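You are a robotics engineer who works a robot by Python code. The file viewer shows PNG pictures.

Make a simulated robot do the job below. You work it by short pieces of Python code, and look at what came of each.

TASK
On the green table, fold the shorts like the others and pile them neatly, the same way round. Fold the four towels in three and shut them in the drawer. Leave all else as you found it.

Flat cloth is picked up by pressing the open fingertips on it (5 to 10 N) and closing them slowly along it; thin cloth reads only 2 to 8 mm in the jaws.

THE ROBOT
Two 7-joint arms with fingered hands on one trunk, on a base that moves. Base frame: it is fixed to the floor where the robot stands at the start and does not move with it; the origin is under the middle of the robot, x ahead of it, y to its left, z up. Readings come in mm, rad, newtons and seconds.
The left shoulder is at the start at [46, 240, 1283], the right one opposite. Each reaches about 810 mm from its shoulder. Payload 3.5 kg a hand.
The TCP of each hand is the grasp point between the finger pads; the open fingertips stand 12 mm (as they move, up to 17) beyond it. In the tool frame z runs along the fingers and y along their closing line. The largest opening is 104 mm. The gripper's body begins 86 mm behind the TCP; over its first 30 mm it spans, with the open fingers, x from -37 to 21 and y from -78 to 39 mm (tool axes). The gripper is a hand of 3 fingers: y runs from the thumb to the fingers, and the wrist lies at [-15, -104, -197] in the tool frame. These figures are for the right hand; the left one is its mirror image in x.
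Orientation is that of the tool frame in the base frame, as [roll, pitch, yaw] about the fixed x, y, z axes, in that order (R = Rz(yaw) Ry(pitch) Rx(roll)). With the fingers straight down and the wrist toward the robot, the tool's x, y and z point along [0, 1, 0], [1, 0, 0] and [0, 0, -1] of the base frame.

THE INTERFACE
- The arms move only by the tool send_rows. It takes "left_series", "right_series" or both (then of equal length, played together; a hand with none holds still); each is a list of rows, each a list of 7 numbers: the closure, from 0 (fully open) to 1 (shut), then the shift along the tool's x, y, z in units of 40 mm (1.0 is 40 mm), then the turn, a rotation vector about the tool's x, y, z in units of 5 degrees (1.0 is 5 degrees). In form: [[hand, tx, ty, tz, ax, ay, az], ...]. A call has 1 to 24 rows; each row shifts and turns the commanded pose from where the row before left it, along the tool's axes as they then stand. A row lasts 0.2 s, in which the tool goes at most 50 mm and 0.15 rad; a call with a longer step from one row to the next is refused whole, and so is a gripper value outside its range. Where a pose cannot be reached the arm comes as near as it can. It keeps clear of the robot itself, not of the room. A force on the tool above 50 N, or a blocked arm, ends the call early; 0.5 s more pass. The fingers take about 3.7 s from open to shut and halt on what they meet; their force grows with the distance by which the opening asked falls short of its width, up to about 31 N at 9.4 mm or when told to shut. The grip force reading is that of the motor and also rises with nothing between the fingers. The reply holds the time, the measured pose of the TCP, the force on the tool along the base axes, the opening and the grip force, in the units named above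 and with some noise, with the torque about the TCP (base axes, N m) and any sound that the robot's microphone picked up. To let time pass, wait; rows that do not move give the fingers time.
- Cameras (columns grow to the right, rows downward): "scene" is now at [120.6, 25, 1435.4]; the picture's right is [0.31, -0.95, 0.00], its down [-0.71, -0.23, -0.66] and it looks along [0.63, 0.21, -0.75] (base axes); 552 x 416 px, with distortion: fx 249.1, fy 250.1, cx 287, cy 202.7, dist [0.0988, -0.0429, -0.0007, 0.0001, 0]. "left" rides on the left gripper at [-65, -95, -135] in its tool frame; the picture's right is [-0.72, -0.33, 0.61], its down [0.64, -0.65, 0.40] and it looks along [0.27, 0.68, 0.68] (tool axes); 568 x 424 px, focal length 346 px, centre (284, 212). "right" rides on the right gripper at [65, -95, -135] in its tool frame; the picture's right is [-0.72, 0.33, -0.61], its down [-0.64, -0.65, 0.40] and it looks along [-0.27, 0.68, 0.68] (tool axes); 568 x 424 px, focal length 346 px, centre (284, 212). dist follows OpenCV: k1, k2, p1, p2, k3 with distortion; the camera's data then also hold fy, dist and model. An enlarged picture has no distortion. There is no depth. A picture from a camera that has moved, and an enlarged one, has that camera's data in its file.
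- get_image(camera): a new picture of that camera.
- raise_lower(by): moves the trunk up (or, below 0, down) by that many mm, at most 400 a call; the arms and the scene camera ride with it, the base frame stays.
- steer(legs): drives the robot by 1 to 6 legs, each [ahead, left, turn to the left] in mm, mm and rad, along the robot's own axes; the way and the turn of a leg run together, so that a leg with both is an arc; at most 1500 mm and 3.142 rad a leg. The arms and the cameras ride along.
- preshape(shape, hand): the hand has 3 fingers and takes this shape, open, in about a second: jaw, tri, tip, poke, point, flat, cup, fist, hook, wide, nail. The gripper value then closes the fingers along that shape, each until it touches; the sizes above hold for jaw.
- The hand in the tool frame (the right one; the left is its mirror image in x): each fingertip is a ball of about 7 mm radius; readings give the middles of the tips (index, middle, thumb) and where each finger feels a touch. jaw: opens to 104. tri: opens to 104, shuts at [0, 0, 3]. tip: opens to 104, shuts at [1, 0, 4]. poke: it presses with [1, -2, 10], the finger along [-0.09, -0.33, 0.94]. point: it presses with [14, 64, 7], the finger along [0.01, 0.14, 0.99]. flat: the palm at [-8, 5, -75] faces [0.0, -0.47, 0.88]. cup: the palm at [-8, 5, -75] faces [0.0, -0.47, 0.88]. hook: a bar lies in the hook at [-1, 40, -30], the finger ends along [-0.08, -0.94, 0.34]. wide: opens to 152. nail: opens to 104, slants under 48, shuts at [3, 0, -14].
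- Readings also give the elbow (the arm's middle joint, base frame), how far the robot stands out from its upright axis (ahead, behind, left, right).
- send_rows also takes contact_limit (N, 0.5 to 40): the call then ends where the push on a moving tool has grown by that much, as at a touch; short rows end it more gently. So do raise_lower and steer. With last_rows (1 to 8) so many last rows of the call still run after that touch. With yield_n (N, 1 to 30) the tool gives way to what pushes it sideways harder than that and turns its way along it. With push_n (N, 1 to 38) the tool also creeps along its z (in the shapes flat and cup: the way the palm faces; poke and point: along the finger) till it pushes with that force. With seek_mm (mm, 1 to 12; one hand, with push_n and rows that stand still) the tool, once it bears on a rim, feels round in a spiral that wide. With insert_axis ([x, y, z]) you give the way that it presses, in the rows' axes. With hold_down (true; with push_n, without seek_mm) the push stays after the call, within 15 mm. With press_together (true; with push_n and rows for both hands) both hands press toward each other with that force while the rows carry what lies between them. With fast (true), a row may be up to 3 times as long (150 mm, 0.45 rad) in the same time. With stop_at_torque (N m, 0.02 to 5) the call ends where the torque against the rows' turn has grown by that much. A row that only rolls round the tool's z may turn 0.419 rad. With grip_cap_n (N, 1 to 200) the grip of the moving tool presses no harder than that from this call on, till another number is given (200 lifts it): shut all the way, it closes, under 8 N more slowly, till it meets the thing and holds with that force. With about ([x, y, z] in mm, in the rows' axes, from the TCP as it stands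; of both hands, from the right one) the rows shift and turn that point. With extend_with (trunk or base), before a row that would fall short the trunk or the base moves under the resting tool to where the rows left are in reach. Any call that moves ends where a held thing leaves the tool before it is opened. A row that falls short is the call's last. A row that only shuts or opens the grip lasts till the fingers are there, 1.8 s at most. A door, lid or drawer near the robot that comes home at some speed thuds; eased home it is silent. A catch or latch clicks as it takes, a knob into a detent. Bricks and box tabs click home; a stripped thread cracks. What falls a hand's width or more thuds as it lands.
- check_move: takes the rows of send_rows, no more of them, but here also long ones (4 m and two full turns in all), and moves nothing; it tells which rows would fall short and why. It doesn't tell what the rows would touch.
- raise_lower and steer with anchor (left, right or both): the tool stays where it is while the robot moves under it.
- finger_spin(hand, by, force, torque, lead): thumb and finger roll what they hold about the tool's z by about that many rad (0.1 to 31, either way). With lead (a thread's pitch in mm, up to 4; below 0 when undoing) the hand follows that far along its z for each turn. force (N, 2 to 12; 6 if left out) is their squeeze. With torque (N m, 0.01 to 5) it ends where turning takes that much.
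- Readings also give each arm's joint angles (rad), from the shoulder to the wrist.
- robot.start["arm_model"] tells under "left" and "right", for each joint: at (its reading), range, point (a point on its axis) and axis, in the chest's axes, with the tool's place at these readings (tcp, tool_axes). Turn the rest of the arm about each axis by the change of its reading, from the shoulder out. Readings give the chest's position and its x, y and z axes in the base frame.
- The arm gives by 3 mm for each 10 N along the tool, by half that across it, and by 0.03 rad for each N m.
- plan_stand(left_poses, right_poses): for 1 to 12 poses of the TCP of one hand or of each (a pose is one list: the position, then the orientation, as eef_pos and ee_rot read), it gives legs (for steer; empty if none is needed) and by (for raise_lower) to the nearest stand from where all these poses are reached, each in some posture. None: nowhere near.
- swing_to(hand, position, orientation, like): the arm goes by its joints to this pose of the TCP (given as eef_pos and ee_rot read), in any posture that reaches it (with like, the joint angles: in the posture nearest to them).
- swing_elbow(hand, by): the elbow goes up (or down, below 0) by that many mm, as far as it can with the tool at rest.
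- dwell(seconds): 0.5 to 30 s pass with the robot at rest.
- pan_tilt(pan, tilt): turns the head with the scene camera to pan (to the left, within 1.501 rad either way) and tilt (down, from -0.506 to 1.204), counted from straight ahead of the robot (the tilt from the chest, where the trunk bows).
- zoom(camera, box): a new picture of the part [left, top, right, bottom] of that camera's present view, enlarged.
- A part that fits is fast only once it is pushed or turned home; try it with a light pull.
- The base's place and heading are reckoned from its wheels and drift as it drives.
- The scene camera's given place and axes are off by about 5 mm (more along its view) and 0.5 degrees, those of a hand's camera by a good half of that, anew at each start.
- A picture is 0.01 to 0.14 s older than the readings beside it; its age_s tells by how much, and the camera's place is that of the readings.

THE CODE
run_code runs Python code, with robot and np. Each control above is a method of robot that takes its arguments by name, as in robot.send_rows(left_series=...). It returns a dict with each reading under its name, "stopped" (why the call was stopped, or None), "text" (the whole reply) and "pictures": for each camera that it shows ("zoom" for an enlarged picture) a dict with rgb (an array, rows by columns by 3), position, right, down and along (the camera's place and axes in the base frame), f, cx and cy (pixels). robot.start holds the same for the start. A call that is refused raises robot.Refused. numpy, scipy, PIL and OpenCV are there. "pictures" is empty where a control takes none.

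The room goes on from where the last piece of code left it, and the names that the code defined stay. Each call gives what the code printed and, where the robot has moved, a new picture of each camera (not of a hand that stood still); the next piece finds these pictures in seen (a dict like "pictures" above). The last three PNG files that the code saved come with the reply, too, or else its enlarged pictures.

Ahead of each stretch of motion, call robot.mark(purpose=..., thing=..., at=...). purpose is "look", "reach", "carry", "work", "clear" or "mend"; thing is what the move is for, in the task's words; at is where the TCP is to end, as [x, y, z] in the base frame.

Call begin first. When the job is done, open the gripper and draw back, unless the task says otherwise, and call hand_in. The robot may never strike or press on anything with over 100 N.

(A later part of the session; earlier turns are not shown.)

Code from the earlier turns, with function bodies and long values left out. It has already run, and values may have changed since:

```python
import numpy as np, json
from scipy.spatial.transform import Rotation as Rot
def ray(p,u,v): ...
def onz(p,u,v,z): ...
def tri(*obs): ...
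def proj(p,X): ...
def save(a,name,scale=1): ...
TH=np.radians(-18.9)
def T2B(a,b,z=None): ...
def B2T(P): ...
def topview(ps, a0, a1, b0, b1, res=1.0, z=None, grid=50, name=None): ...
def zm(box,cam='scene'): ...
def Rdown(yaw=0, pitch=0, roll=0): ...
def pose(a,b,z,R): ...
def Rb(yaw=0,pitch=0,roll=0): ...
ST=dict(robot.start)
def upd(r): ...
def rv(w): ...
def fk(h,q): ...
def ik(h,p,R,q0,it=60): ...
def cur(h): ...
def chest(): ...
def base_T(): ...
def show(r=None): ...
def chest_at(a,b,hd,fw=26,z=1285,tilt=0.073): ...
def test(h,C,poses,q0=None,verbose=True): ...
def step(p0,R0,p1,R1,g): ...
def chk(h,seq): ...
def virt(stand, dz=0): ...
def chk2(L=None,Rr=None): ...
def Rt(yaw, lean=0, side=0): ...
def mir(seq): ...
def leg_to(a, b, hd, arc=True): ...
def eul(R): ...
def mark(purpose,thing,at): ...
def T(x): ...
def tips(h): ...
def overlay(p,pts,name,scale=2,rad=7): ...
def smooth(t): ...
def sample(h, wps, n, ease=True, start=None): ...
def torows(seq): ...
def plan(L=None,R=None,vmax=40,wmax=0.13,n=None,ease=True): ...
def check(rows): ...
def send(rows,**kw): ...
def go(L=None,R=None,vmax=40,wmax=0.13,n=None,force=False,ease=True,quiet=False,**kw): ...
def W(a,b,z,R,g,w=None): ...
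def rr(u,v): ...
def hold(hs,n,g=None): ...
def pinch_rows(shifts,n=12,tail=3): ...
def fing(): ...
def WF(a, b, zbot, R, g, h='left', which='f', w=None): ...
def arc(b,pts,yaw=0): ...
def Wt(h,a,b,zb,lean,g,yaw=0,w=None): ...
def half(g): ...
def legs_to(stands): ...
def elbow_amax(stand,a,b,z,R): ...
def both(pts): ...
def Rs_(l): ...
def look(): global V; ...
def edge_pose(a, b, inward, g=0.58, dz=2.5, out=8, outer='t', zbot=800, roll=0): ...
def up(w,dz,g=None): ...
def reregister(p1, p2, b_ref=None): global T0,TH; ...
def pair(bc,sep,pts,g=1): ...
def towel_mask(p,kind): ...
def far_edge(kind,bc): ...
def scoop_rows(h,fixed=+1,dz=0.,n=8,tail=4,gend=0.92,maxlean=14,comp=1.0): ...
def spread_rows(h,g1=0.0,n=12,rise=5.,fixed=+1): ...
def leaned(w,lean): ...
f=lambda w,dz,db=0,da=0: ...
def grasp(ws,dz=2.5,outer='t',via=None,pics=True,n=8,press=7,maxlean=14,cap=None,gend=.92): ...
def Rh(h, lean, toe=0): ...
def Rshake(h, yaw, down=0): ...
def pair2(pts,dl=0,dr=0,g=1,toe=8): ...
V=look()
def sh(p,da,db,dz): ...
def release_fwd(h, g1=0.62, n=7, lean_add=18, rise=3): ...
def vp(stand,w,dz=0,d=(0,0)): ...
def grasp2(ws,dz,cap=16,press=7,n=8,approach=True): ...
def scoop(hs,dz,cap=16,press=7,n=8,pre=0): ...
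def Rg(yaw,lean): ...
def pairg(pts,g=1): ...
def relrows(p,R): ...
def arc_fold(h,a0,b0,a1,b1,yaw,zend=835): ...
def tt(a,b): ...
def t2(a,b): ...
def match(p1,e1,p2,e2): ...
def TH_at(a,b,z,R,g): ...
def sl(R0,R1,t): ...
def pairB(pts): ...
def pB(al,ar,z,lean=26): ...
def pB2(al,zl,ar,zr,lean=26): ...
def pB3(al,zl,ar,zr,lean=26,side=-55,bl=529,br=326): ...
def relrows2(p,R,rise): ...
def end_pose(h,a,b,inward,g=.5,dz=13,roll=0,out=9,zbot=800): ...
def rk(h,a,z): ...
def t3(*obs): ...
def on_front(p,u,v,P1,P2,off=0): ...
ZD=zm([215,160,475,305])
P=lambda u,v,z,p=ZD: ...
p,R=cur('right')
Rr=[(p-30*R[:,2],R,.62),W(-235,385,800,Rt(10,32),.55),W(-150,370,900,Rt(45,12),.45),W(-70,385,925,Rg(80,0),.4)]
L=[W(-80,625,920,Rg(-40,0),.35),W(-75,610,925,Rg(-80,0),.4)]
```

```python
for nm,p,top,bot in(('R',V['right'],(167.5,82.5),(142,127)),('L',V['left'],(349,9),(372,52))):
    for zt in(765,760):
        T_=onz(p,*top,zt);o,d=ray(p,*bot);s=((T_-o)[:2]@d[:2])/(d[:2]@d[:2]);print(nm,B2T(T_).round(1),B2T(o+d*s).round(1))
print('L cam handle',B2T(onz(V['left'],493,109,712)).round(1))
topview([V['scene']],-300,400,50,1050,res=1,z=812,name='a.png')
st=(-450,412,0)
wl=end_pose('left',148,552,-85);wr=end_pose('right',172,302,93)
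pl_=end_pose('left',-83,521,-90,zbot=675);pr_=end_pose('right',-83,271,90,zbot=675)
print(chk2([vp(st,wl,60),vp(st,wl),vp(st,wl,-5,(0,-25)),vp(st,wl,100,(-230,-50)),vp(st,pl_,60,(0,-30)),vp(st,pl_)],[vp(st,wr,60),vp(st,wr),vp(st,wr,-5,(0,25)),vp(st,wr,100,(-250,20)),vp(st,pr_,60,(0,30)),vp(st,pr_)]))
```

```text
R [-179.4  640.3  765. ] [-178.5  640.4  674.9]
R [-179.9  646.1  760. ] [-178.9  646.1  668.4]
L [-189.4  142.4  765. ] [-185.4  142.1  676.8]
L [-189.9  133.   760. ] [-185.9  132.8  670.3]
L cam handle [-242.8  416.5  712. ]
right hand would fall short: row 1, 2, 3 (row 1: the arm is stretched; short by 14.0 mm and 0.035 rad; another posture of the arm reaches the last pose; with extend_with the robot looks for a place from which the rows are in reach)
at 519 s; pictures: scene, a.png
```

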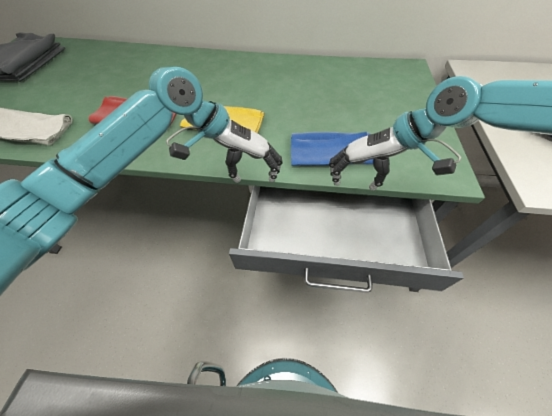

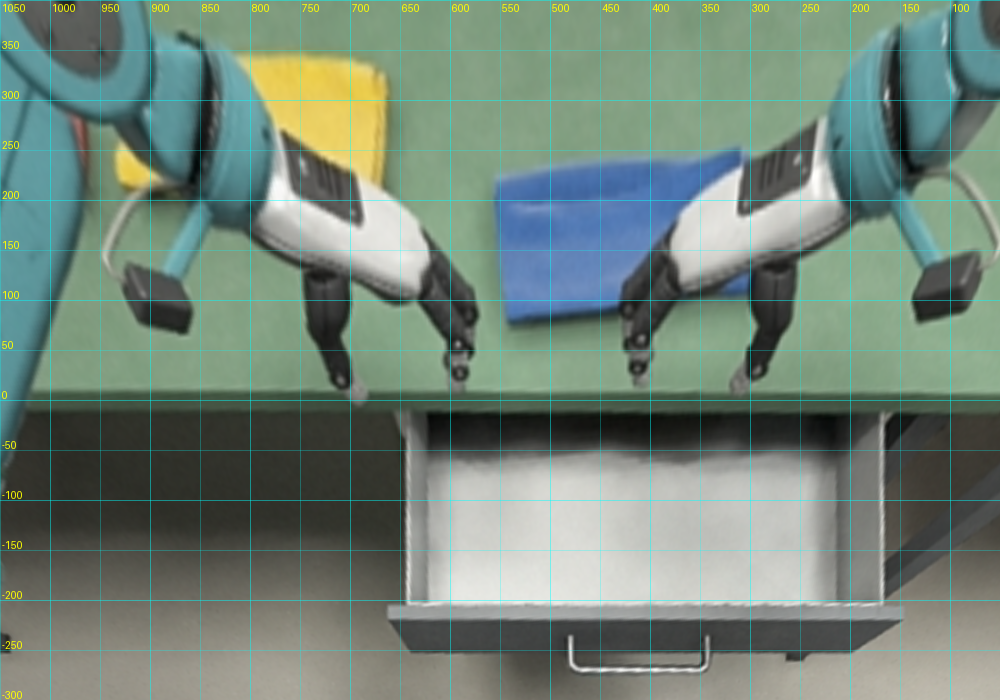

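```python
for st in[(-442,385,4),(-445,375,6),(-440,400,3)]:
  for roll in(0,6):
    wl=end_pose('left',148,550,-84,roll=roll);wr=end_pose('right',174,300,92,roll=-roll)
    t=chk2([vp(st,wl,60),vp(st,wl),vp(st,wl,-5,(0,-25)),vp(st,wl,100,(-230,-50)),vp(st,pl_,60,(0,-30)),vp(st,pl_)],[vp(st,wr,60),vp(st,wr),vp(st,wr,-5,(0,25)),vp(st,wr,100,(-250,20)),vp(st,pr_,60,(0,30)),vp(st,pr_)])
    print(st,roll,t[:260])
```

```text
(-442, 385, 4) 0 left hand would fall short: row 2, 3 (row 2: the arm is stretched; short by 10.0 mm and 0.0 rad; another posture of the arm reaches the last pose; with extend_with the robot looks for a place from which the rows are in reach) | right hand would fall short: row
(-442, 385, 4) 6 every row is in reach
(-445, 375, 6) 0 left hand would fall short: row 2, 3 (row 2: the arm is stretched; short by 45.0 mm and 0.0 rad; another posture of the arm reaches the last pose; with extend_with the robot looks for a place from which the rows are in reach) | right hand would fall short: row
(-445, 375, 6) 6 every row is in reach
(-440, 400, 3) 0 right hand would fall short: row 2, 3 (row 2: the arm is stretched; short by 40.0 mm and 0.0 rad; another posture of the arm reaches the last pose; with extend_with the robot looks for a place from which the rows are in reach)
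(-440, 400, 3) 6 every row is in reach
at 519 s; pictures: scene
```

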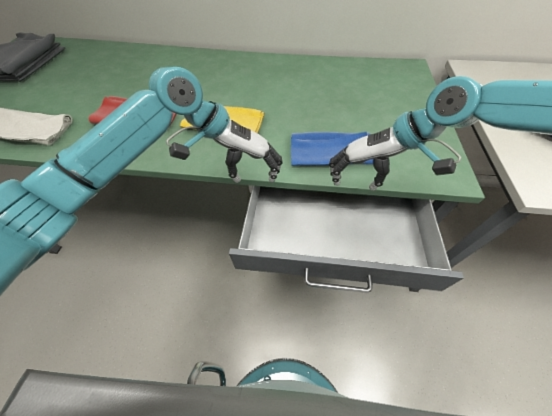

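```python
mark('reach','blue towel',T2B(150,525,880))
show(robot.steer(legs=[leg_to(-440,400,3)]))
look();topview([V['scene']],-300,400,50,750,res=.8,z=812,name='a.png');save(V['scene']['rgb'],'b.png',2)
```

```text
stopped: None []
left [ 69.5 537.3 924.5] F [-0.5, -0.6, -0.1] w 63.5 g 0.1 elb [-172.  785. 1057.] q [ 1.02  0.52 -0.81  1.53  1.37 -1.36 -0.69]
right [ 83.2 311.4 925.7] F [-0.5, 0.0, 0.1] w 61.2 g 0.1 elb [ -98.   17. 1221.] q [ 1.78  0.63 -2.    1.52  2.17 -0.69 -0.84]
base [-439.3  399.3    2.8] chest [-397.  399. 1214.] [ 0.118 -0.028  0.992] t 520.5
at 520 s; pictures: scene, right, left, a.png, b.png
```

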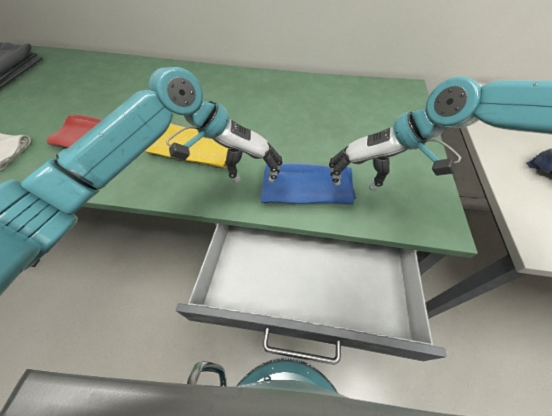

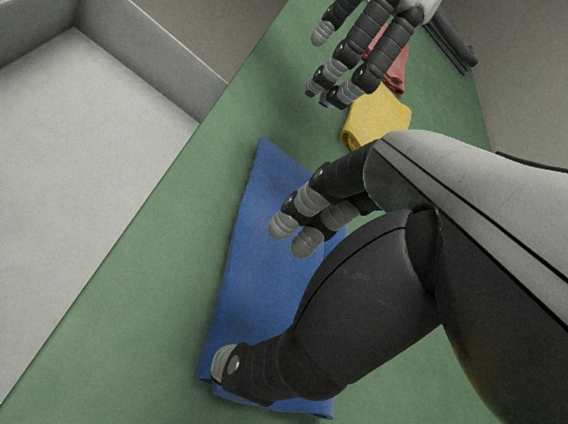

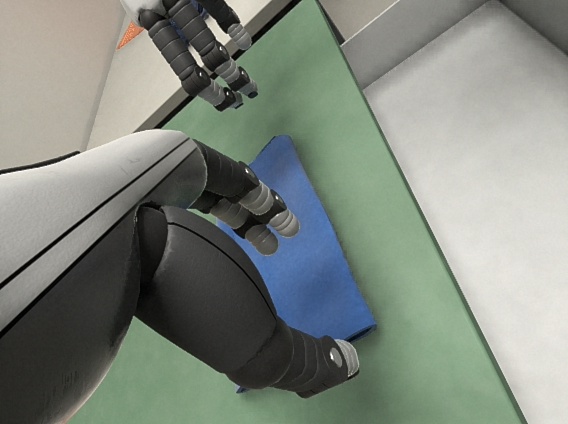

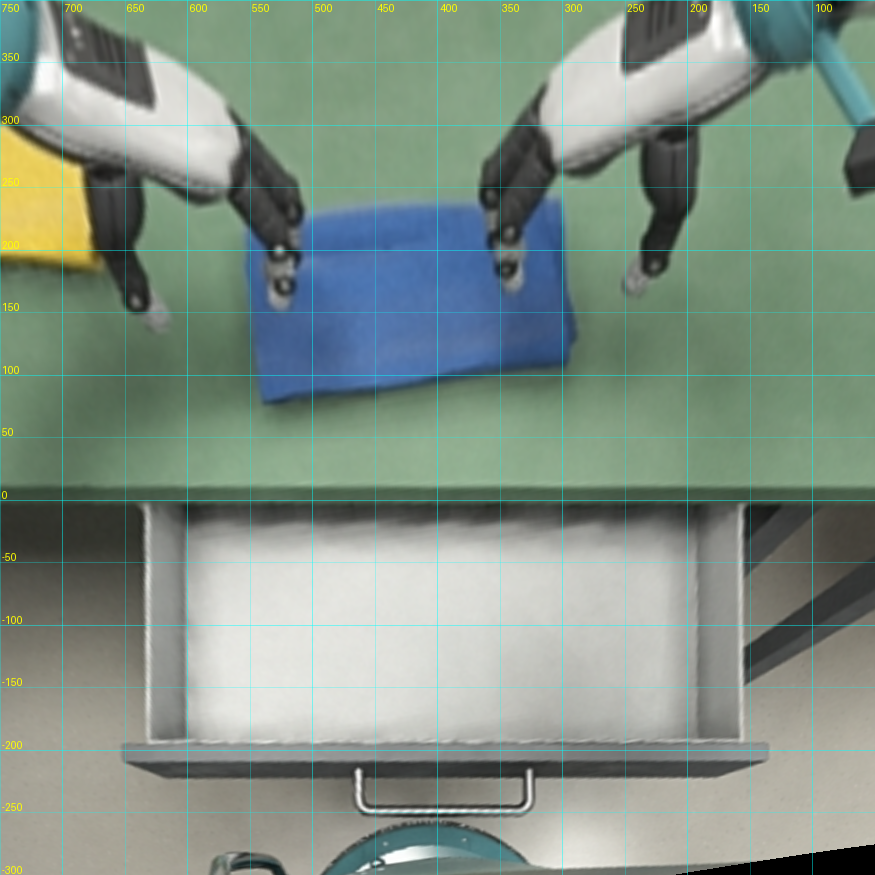

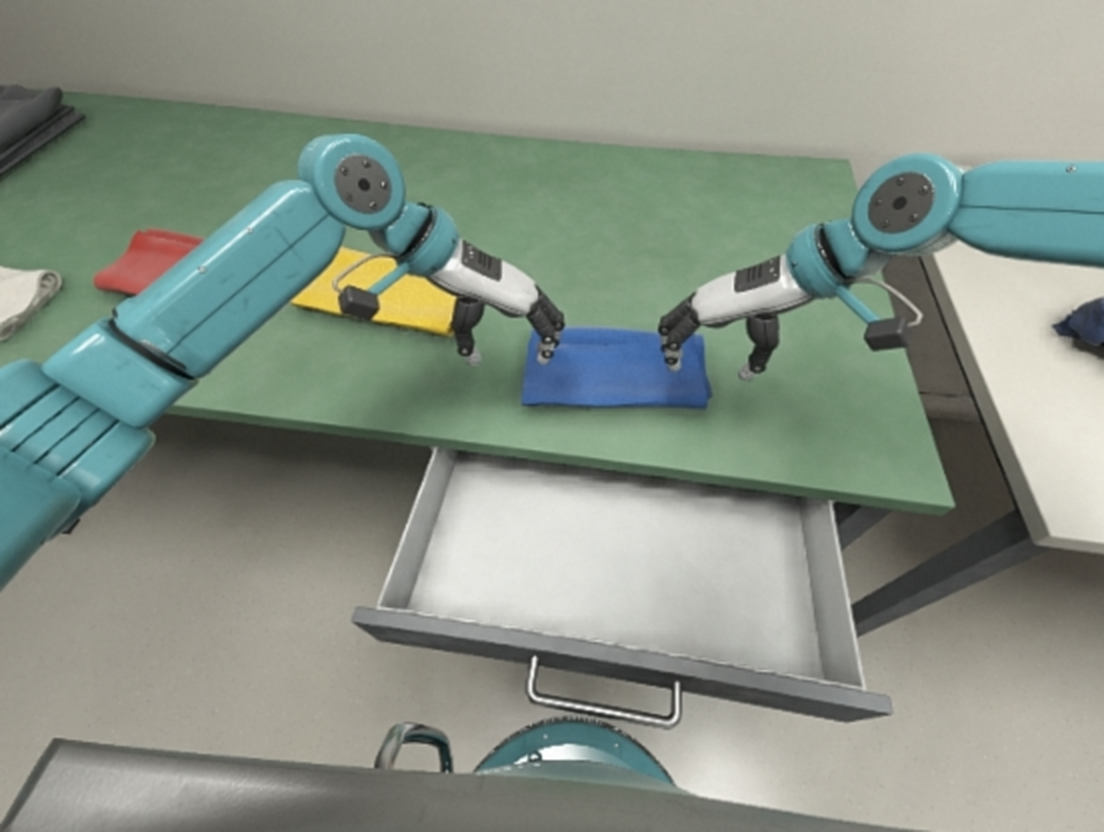

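```python
ws={'left':end_pose('left',146,541,-84,g=.52,dz=11,roll=8,out=10),'right':end_pose('right',172,291,92,g=.52,dz=11,roll=-8,out=10)}
mark('reach','blue towel',ws['left'][0])
go([up(ws['left'],45)],[up(ws['right'],45)],vmax=30)
look();topview([V['left']],30,300,380,640,res=.35,z=806,name='a.png');topview([V['right']],30,300,200,460,res=.35,z=806,name='b.png');save(np.hstack([V['left']['rgb'],V['right']['rgb']]),'c.png',1.3)
```

```text
stopped: None []
left [147.  519.4 862.9] F [-0.2, -0.3, 0.6] w 49.4 g 0.0 elb [-147.  724. 1050.] q [ 1.04  0.31 -0.76  0.96  1.48 -1.2  -1.32]
right [169.8 313.9 862.9] F [-0.4, 0.2, 0.1] w 49.8 g 0.1 elb [ -84.   83. 1127.] q [ 1.4   0.4  -1.63  0.8   2.35 -0.95 -1.6 ]
base [-438.9  399.     2.8] chest [-397.  399. 1214.] [ 0.118 -0.028  0.993] t 522.7
at 523 s; pictures: scene, right, left, a.png, b.png, c.png
```

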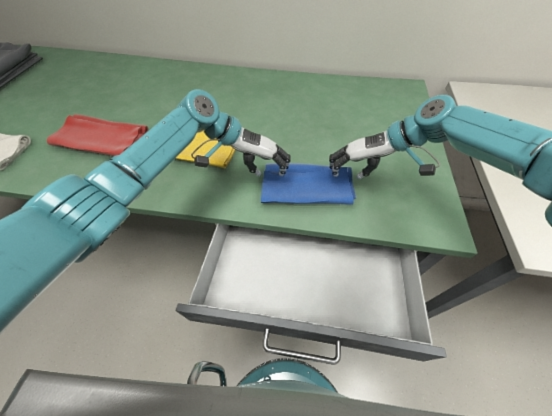

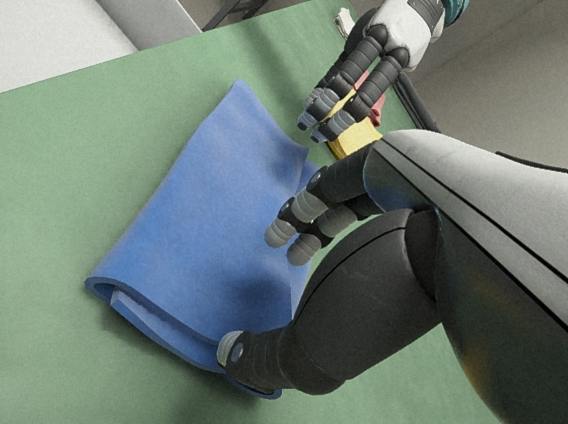

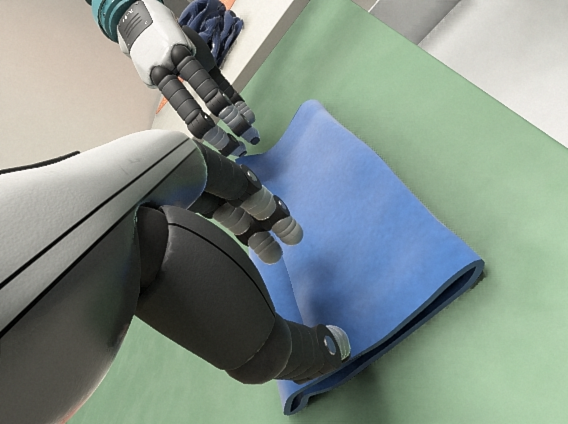

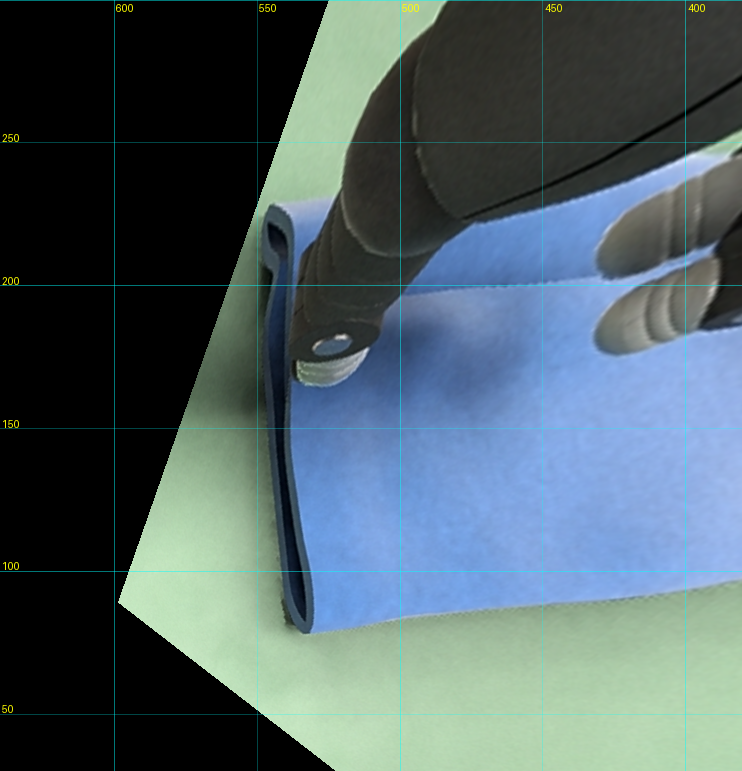

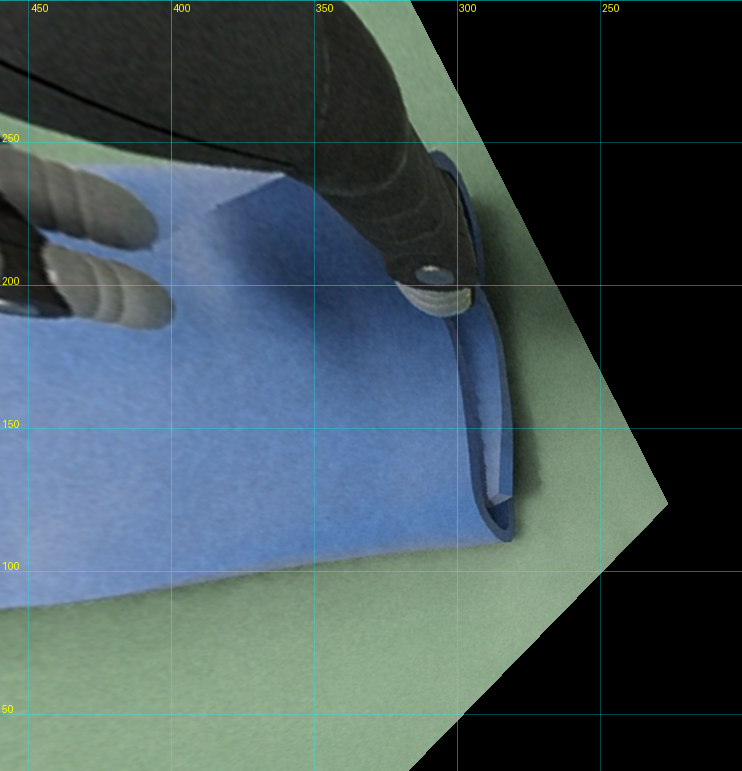

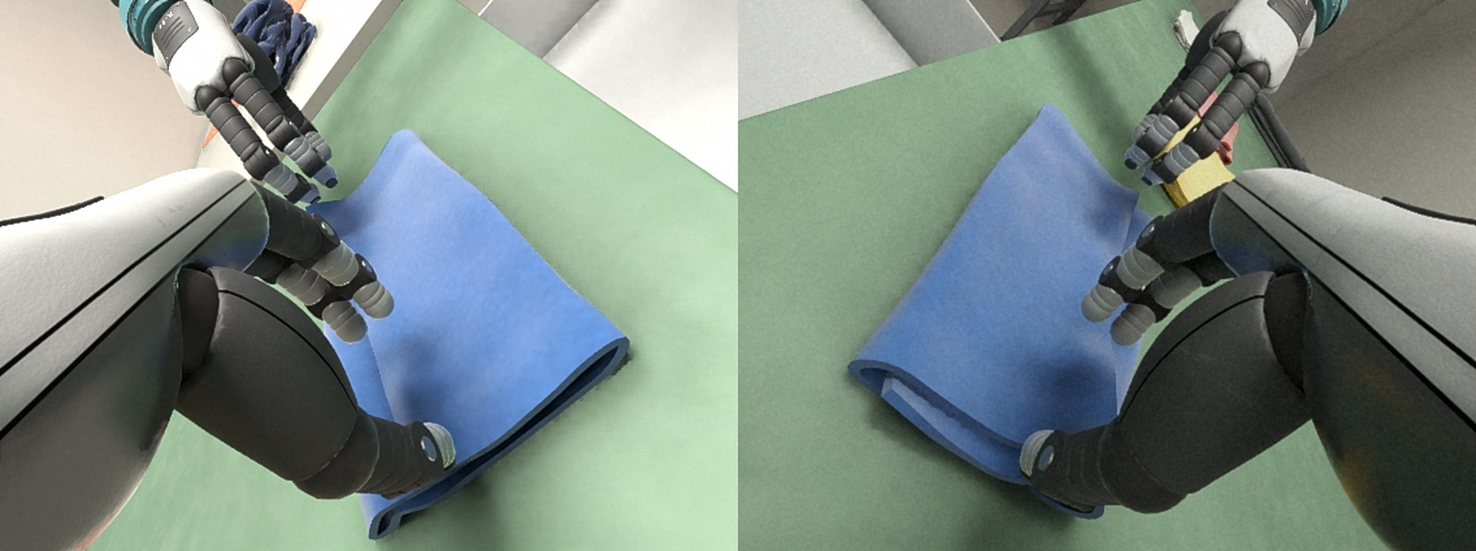

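```python
ws={'left':end_pose('left',146,546,-86,g=.47,dz=11,roll=8,out=9),'right':end_pose('right',172,283,90,g=.46,dz=11,roll=-8,out=9)}
grasp2(ws,11)
look();save(np.hstack([zm([200,170,480,400],'left')['rgb'],zm([90,170,370,400],'right')['rgb']]),'c.png',1.3)
print([B2T(x).round(1) for h in('left','right') for x in tips(h)])
```

```text
['left_touch: [-, -, [-3.4, -39.7, 11.0]]', 'right_touch: [-, -, [3.5, -40.1, 10.5]]'] [array([148.7, 518.3, 818.2]), array([171.4, 310.4, 818.1])] [array([146.6, 520.3, 817.9]), array([170.8, 309.2, 817.9])]
[array([145.6, 484. , 819.3]), array([162.2, 484.4, 820.5]), array([147.2, 553. , 809.7]), array([165.8, 345.6, 818.5]), array([182.3, 345.6, 821.2]), array([172.1, 275. , 809.5])]
at 525 s; pictures: scene, right, left, c.png
```

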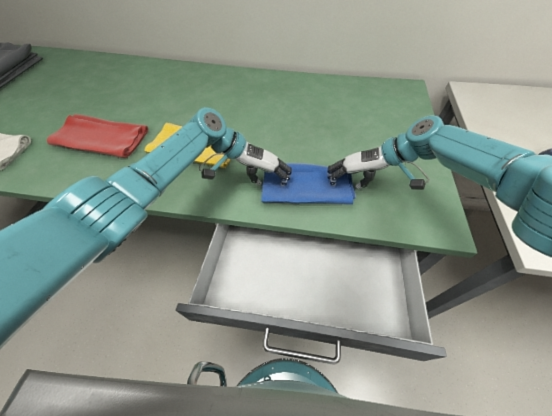

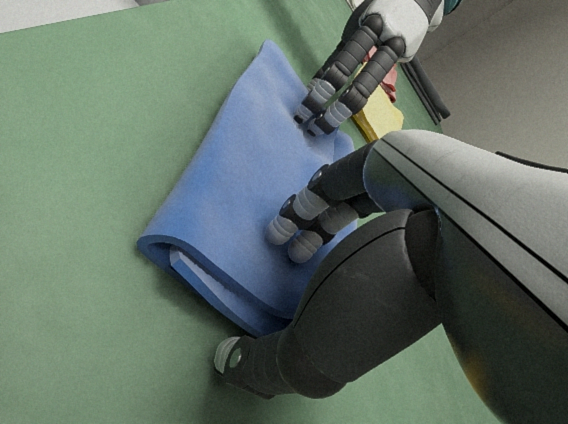

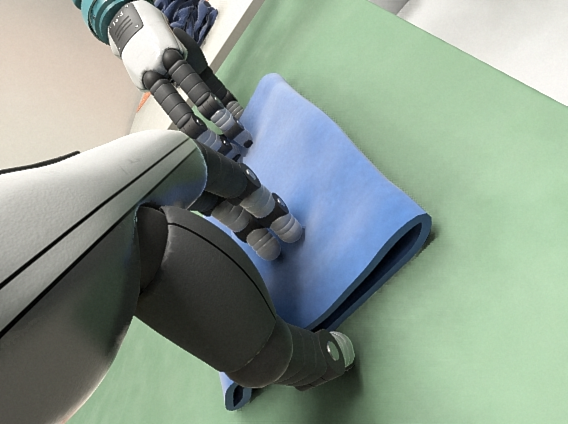

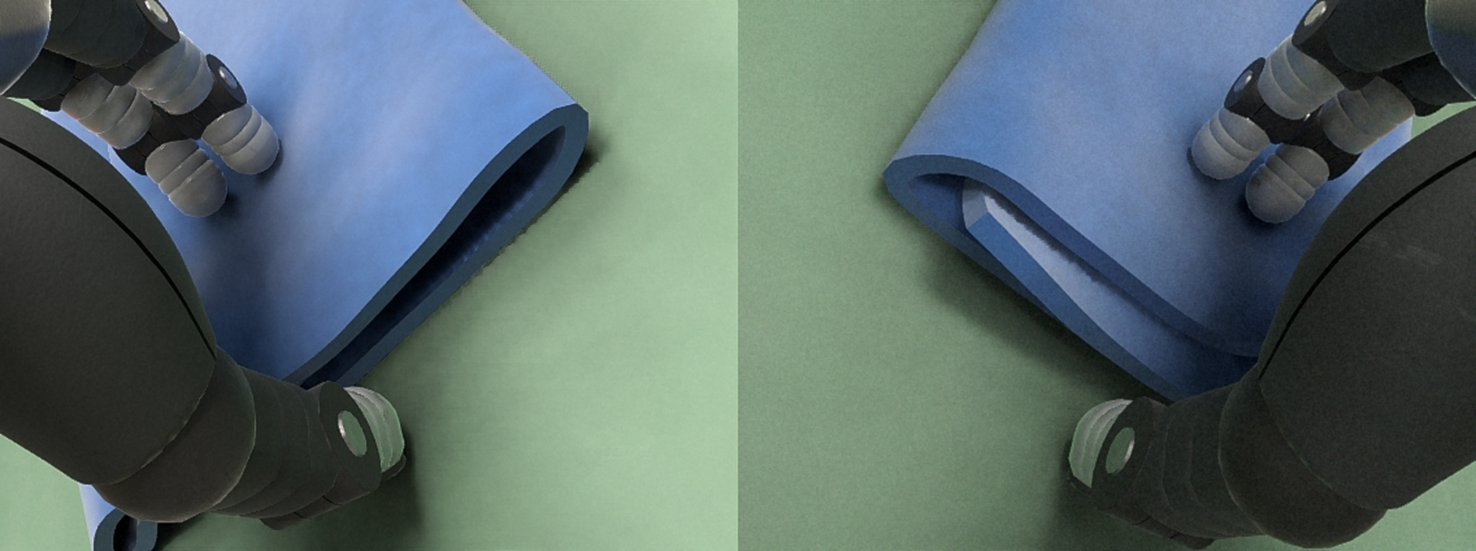

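```python
def scoop3(hs,dz=11,cap=16,press=7,n=9):
    rows={h:scoop_rows(h,+1,dz,n=n,gend=.86,maxlean=17) for h in hs}
    show(send(rows,push_n=press,grip_cap_n=cap));fing()
    look();save(np.hstack([zm([200,150,480,380],'left')['rgb'],zm([90,150,370,380],'right')['rgb']]),'c.png',1.3)
mark('work','blue towel',cur('left')[0])
scoop3(['left','right'])
save(zm([230,130,390,240])['rgb'],'a.png',1.5)
```

```text
stopped: None []
left [151.4 497.  816.5] F [0.5, 0.9, 6.7] w 12.9 g 16.3 elb [-137.  682. 1047.] q [ 1.05  0.16 -0.67  0.58  1.59 -1.19 -1.7 ]
right [172.3 332.2 815.7] F [-1.8, -0.2, 6.0] w 14.1 g 16.2 elb [ -89.  156. 1086.] q [ 1.26  0.15 -1.49  0.27  2.5  -1.12 -1.94]
base [-438.8  399.     2.8] chest [-397.  399. 1213.] [ 0.118 -0.028  0.993] t 528.7
left_fingertips: [[-5.7, 10.0, 2.6], [10.5, 11.8, 3.2], [-1.6, -8.6, 1.2]]
right_fingertips: [[5.0, 11.7, 2.3], [-10.1, 12.1, 3.5], [1.1, -6.4, 1.7]]
at 529 s; pictures: scene, right, left, c.png, a.png
```

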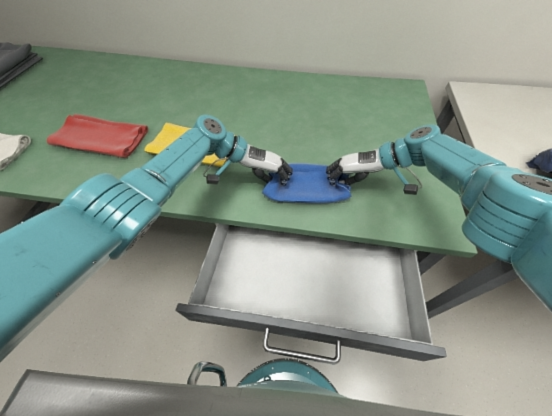

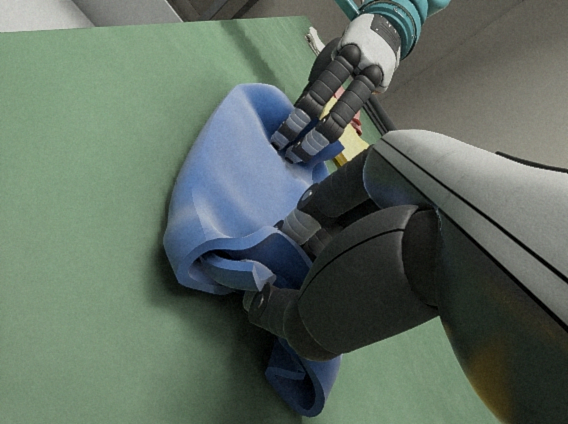

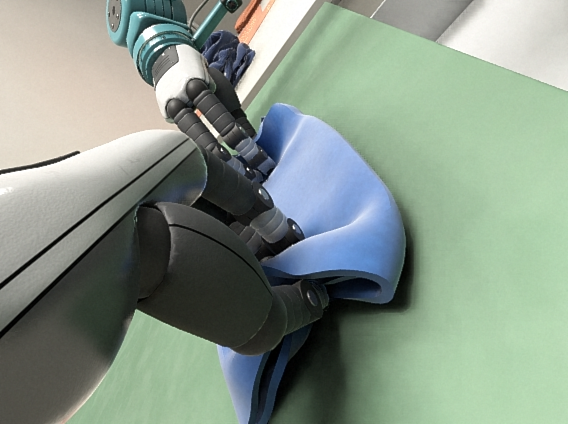

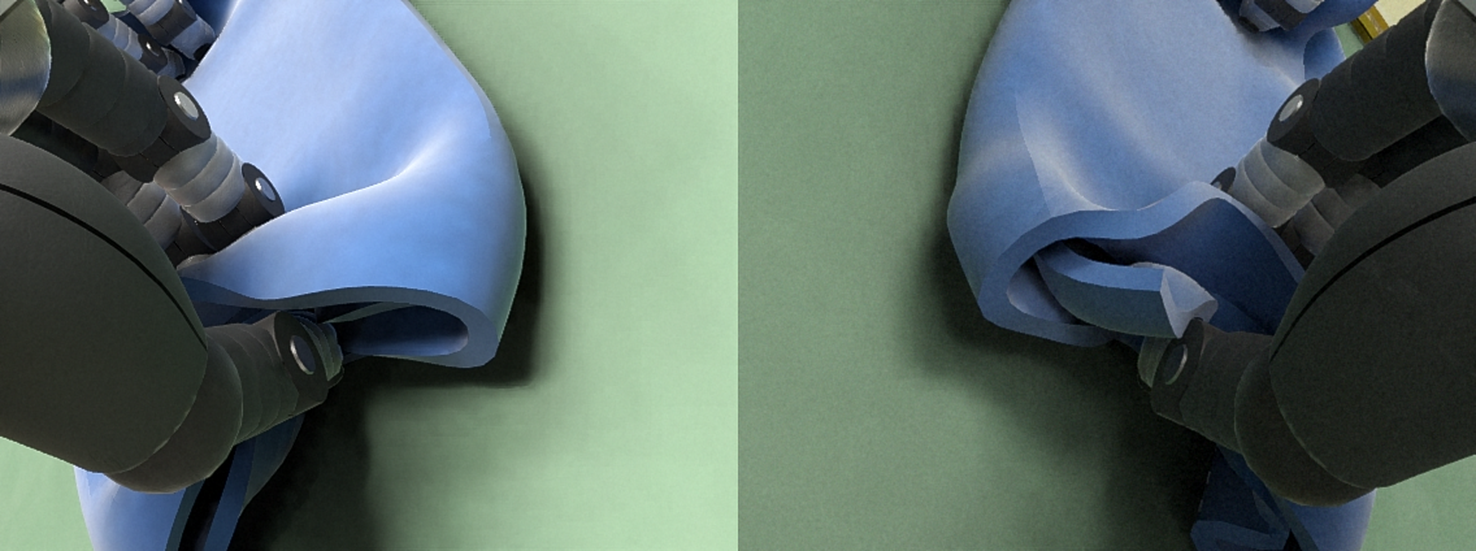

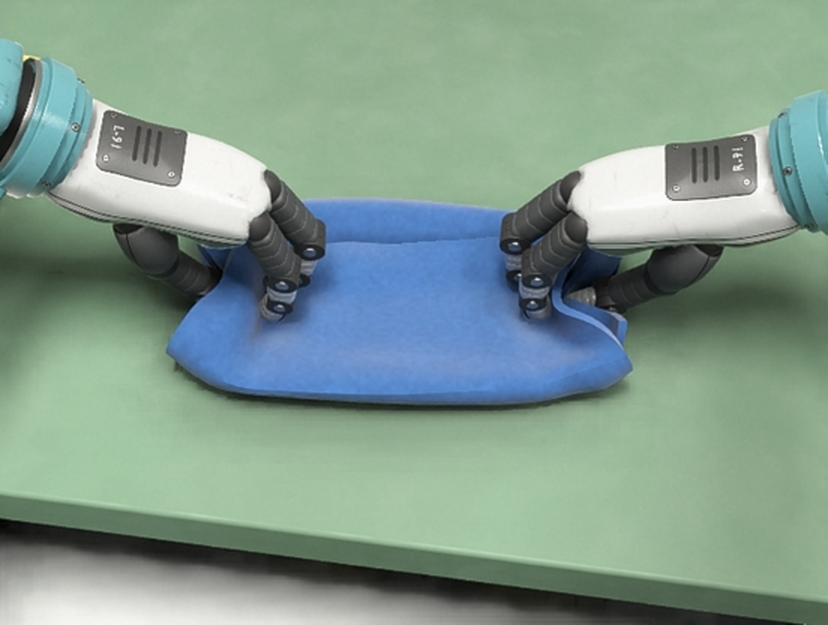

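```python
def Rend(h,yaw=0,l=10,roll=0):
    s=-1 if h=='left' else 1
    return Rot.from_euler('z',TH).as_matrix()@Rb(s*90+yaw)@rv(np.array([0,np.radians(-s*roll),0]))@rv(np.array([-np.radians(l),0,0]))
def tray(pts,g=1):
    L=[];R=[]
    for a,b,z,s,yaw,l,roll in pts:
        u=np.array([-np.sin(np.radians(yaw)),np.cos(np.radians(yaw))])*s/2
        L.append(W(a+u[0],b+u[1],z,Rend('left',yaw,l,roll),g));R.append(W(a-u[0],b-u[1],z,Rend('right',yaw,l,roll),g))
    return L,R
L,Rr=tray([(155,414,860,162,6,15,8),(100,408,895,160,4,13,6),(-30,397,895,160,1,12,2),(-83,392,860,160,0,12,0)])
print(check(plan(L,Rr,28)))
mark('carry','blue towel',T2B(-83,474,690))
go(L,Rr,vmax=28);fing()
look();save(zm([200,170,400,330])['rgb'],'a.png',1.5);save(np.hstack([V['left']['rgb'],V['right']['rgb']]),'c.png',1.3)
```

```text
every row is in reach
stopped: None []
left [-84.1 473.  856.3] F [0.5, -0.8, 0.5] w 8.4 g 6.4 elb [-269.  806.  987.] q [ 0.56  0.62 -0.78  1.97  1.35 -1.16 -0.8 ]
right [-83.  312.1 856.1] F [0.6, -0.4, 0.1] w 8.7 g 7.5 elb [-156.  -56. 1168.] q [ 1.54  0.92 -2.07  2.06  1.85 -0.32 -0.84]
base [-438.9  399.     2.8] chest [-397.  399. 1213.] [ 0.118 -0.028  0.993] t 532.0
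left_fingertips: [[-4.9, 10.2, 3.3], [11.7, 9.8, 3.1], [-2.5, -10.2, 2.2]]
right_fingertips: [[6.6, 11.1, 2.8], [-11.2, 11.7, 3.5], [0.9, -7.7, 2.4]]
at 533 s; pictures: scene, right, left, a.png, c.png
```

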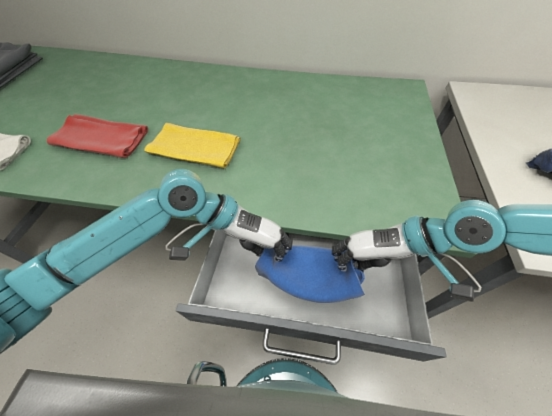

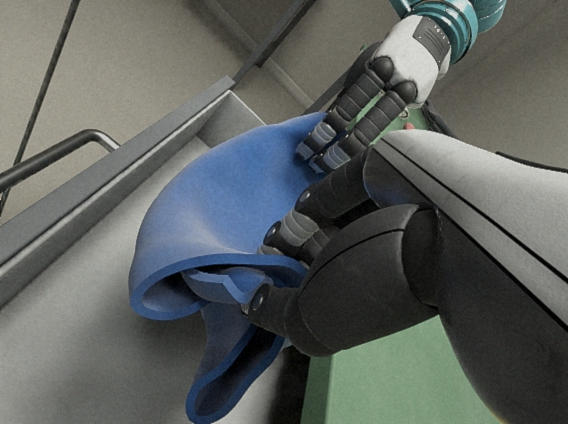

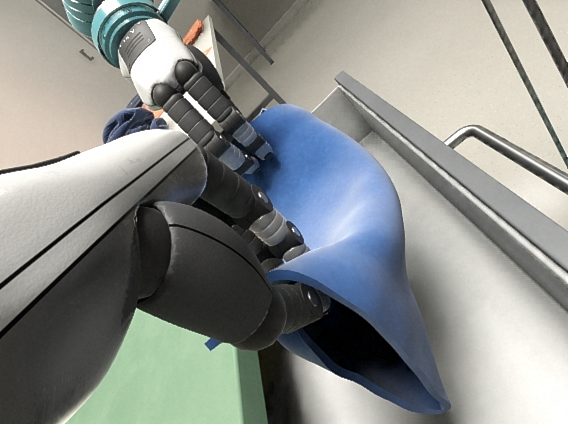

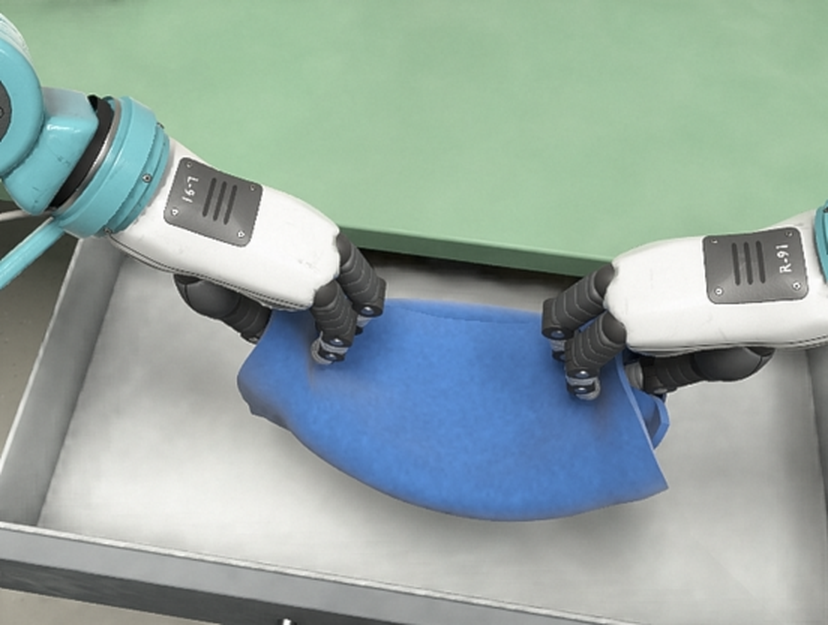

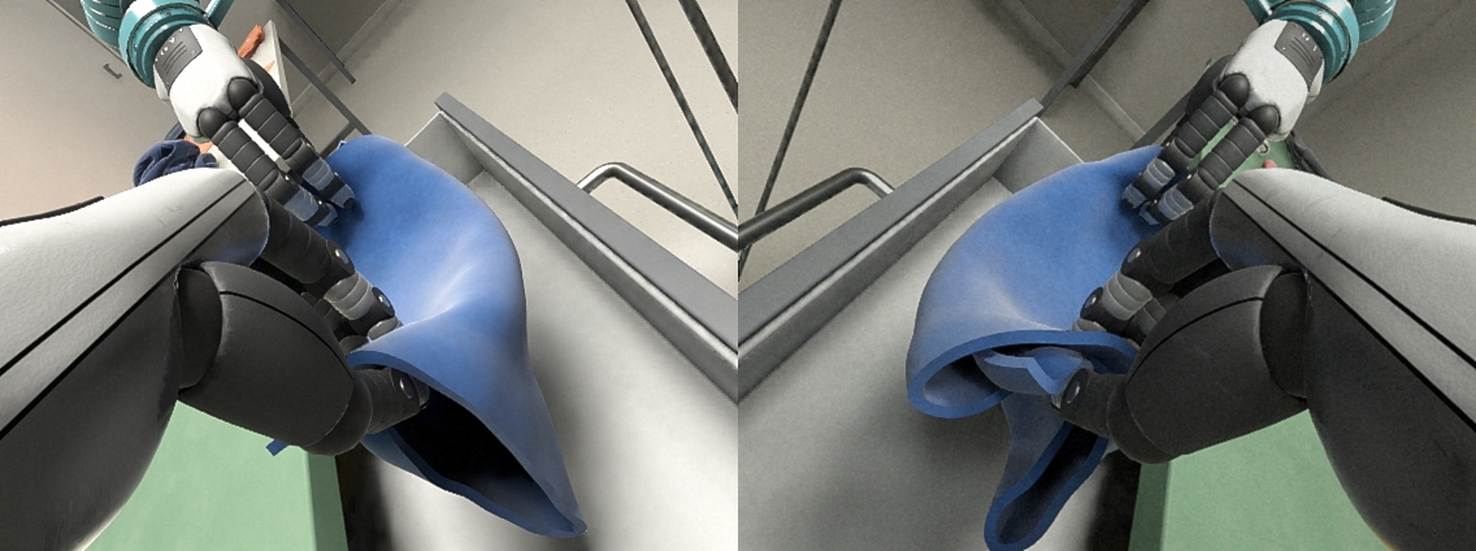

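```python
ZL=zm([180,200,490,424],'left');ZR=zm([100,200,410,424],'right')
save(np.clip(255*(ZL['rgb']/255.)**.6,0,255),'a.png',1.7);save(np.clip(255*(ZR['rgb']/255.)**.6,0,255),'b.png',1.7)
print(ST['text'].split('left_shape')[0][-200:])
for b in (490,505,520):
    o,d=ray(V['left'],448,408);O=B2T(o);D=B2T(o+d)-O;print((O+D*(b-O[1])/D[1]).round())
    o,d=ray(V['left'],300,358);O=B2T(o);D=B2T(o+d)-O;print('   ',(O+D*(b-O[1])/D[1]).round())
for b in (295,280):
  for uv in((133,305),(200,420)):
    o,d=ray(V['right'],*uv);O=B2T(o);D=B2T(o+d)-O;print('R',uv,(O+D*(b-O[1])/D[1]).round())
```

```text
t: 532.0
left_eef_pos: [759.4, 333.0, 856.3]
left_ee_rot: [2.939, -0.002, -0.286]
left_ft_force: [0.5, -0.8, 0.5]
left_moment: [0.16, 0.03, -0.06]
left_width: 8.4
left_grasp_force: 6.4

[-73. 490. 674.]
    [-56. 490. 827.]
[-84. 505. 716.]
    [-69. 505. 847.]
[-95. 520. 759.]
    [-83. 520. 868.]
R (133, 305) [-124.  295.  794.]
R (200, 420) [-30. 295. 723.]
R (133, 305) [-127.  280.  819.]
R (200, 420) [-47. 280. 758.]
at 533 s; pictures: a.png, b.png
```

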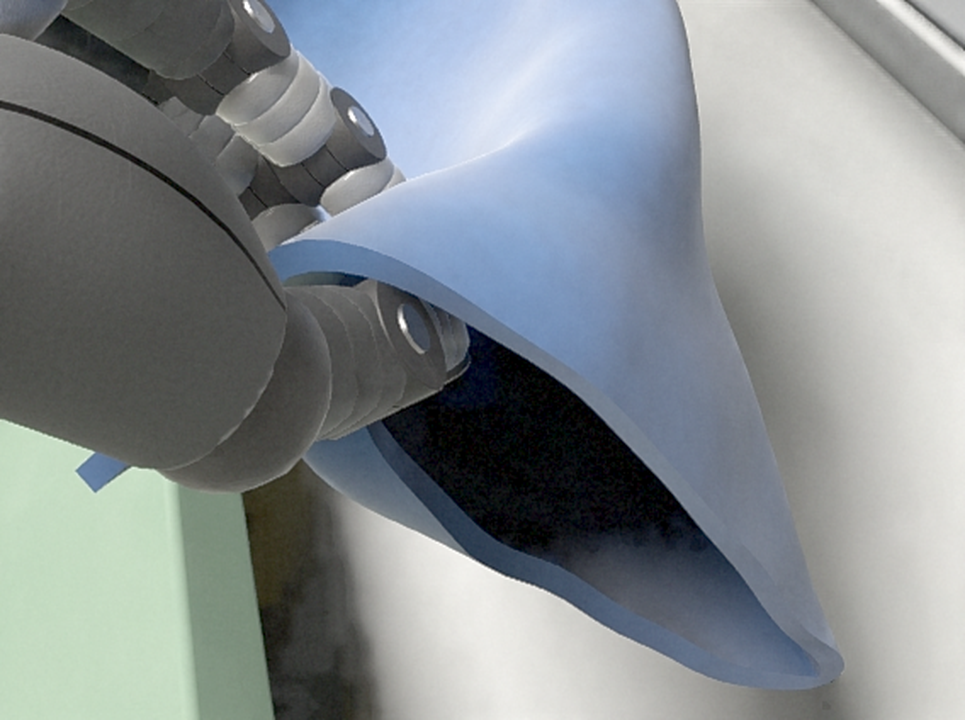

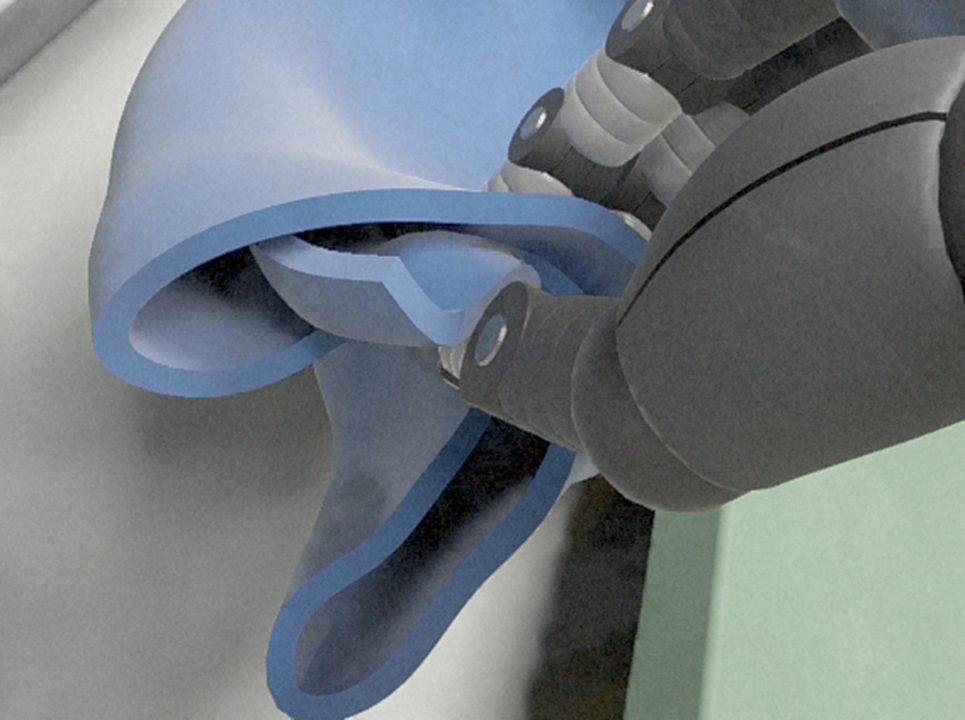

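```python
ZA=zm([235,228,305,300]);ZB=zm([315,240,385,312]);g_=lambda z:np.clip(255*(z['rgb']/255.)**.7,0,255)
save(g_(ZA),'a.png',2);save(g_(ZB),'b.png',2)
# epipolar trace of the left crease in the scene zoom
o,d=ray(ZL,838/1.7,665/1.7)
for s in range(130,260,20): X=o+d*s;print(B2T(X).round(),(proj(ZA,X)*2).round())
for nm,uv in(('near',(95,350)),('far',(305,715))):
    o,d=ray(ZR,uv[0]/1.7,uv[1]/1.7);print(nm)
    for s in range(130,260,20): X=o+d*s;print(B2T(X).round(),(proj(ZB,X)*2).round())
```

```text
[-119.  552.  850.] [[125. 440.]]
[-114.  545.  832.] [[183. 459.]]
[-109.  539.  813.] [[238. 477.]]
[-105.  532.  795.] [[289. 494.]]
[-100.  526.  777.] [[337. 510.]]
[-96. 519. 758.] [[383. 525.]]
[-91. 513. 740.] [[426. 540.]]
near
[-133.  257.  857.] [[891. 625.]]
[-131.  267.  840.] [[800. 633.]]
[-129.  277.  823.] [[714. 640.]]
[-127.  287.  806.] [[634. 646.]]
[-125.  297.  789.] [[558. 653.]]
[-122.  308.  772.] [[487. 658.]]
[-120.  318.  755.] [[419. 664.]]
far
[-95. 237. 858.] [[998. 416.]]
[-87. 244. 842.] [[923. 400.]]
[-79. 251. 825.] [[853. 385.]]
[-71. 258. 808.] [[788. 371.]]
[-63. 265. 791.] [[727. 358.]]
[-55. 272. 774.] [[670. 345.]]
[-47. 279. 757.] [[616. 334.]]
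at 533 s; pictures: a.png, b.png
```

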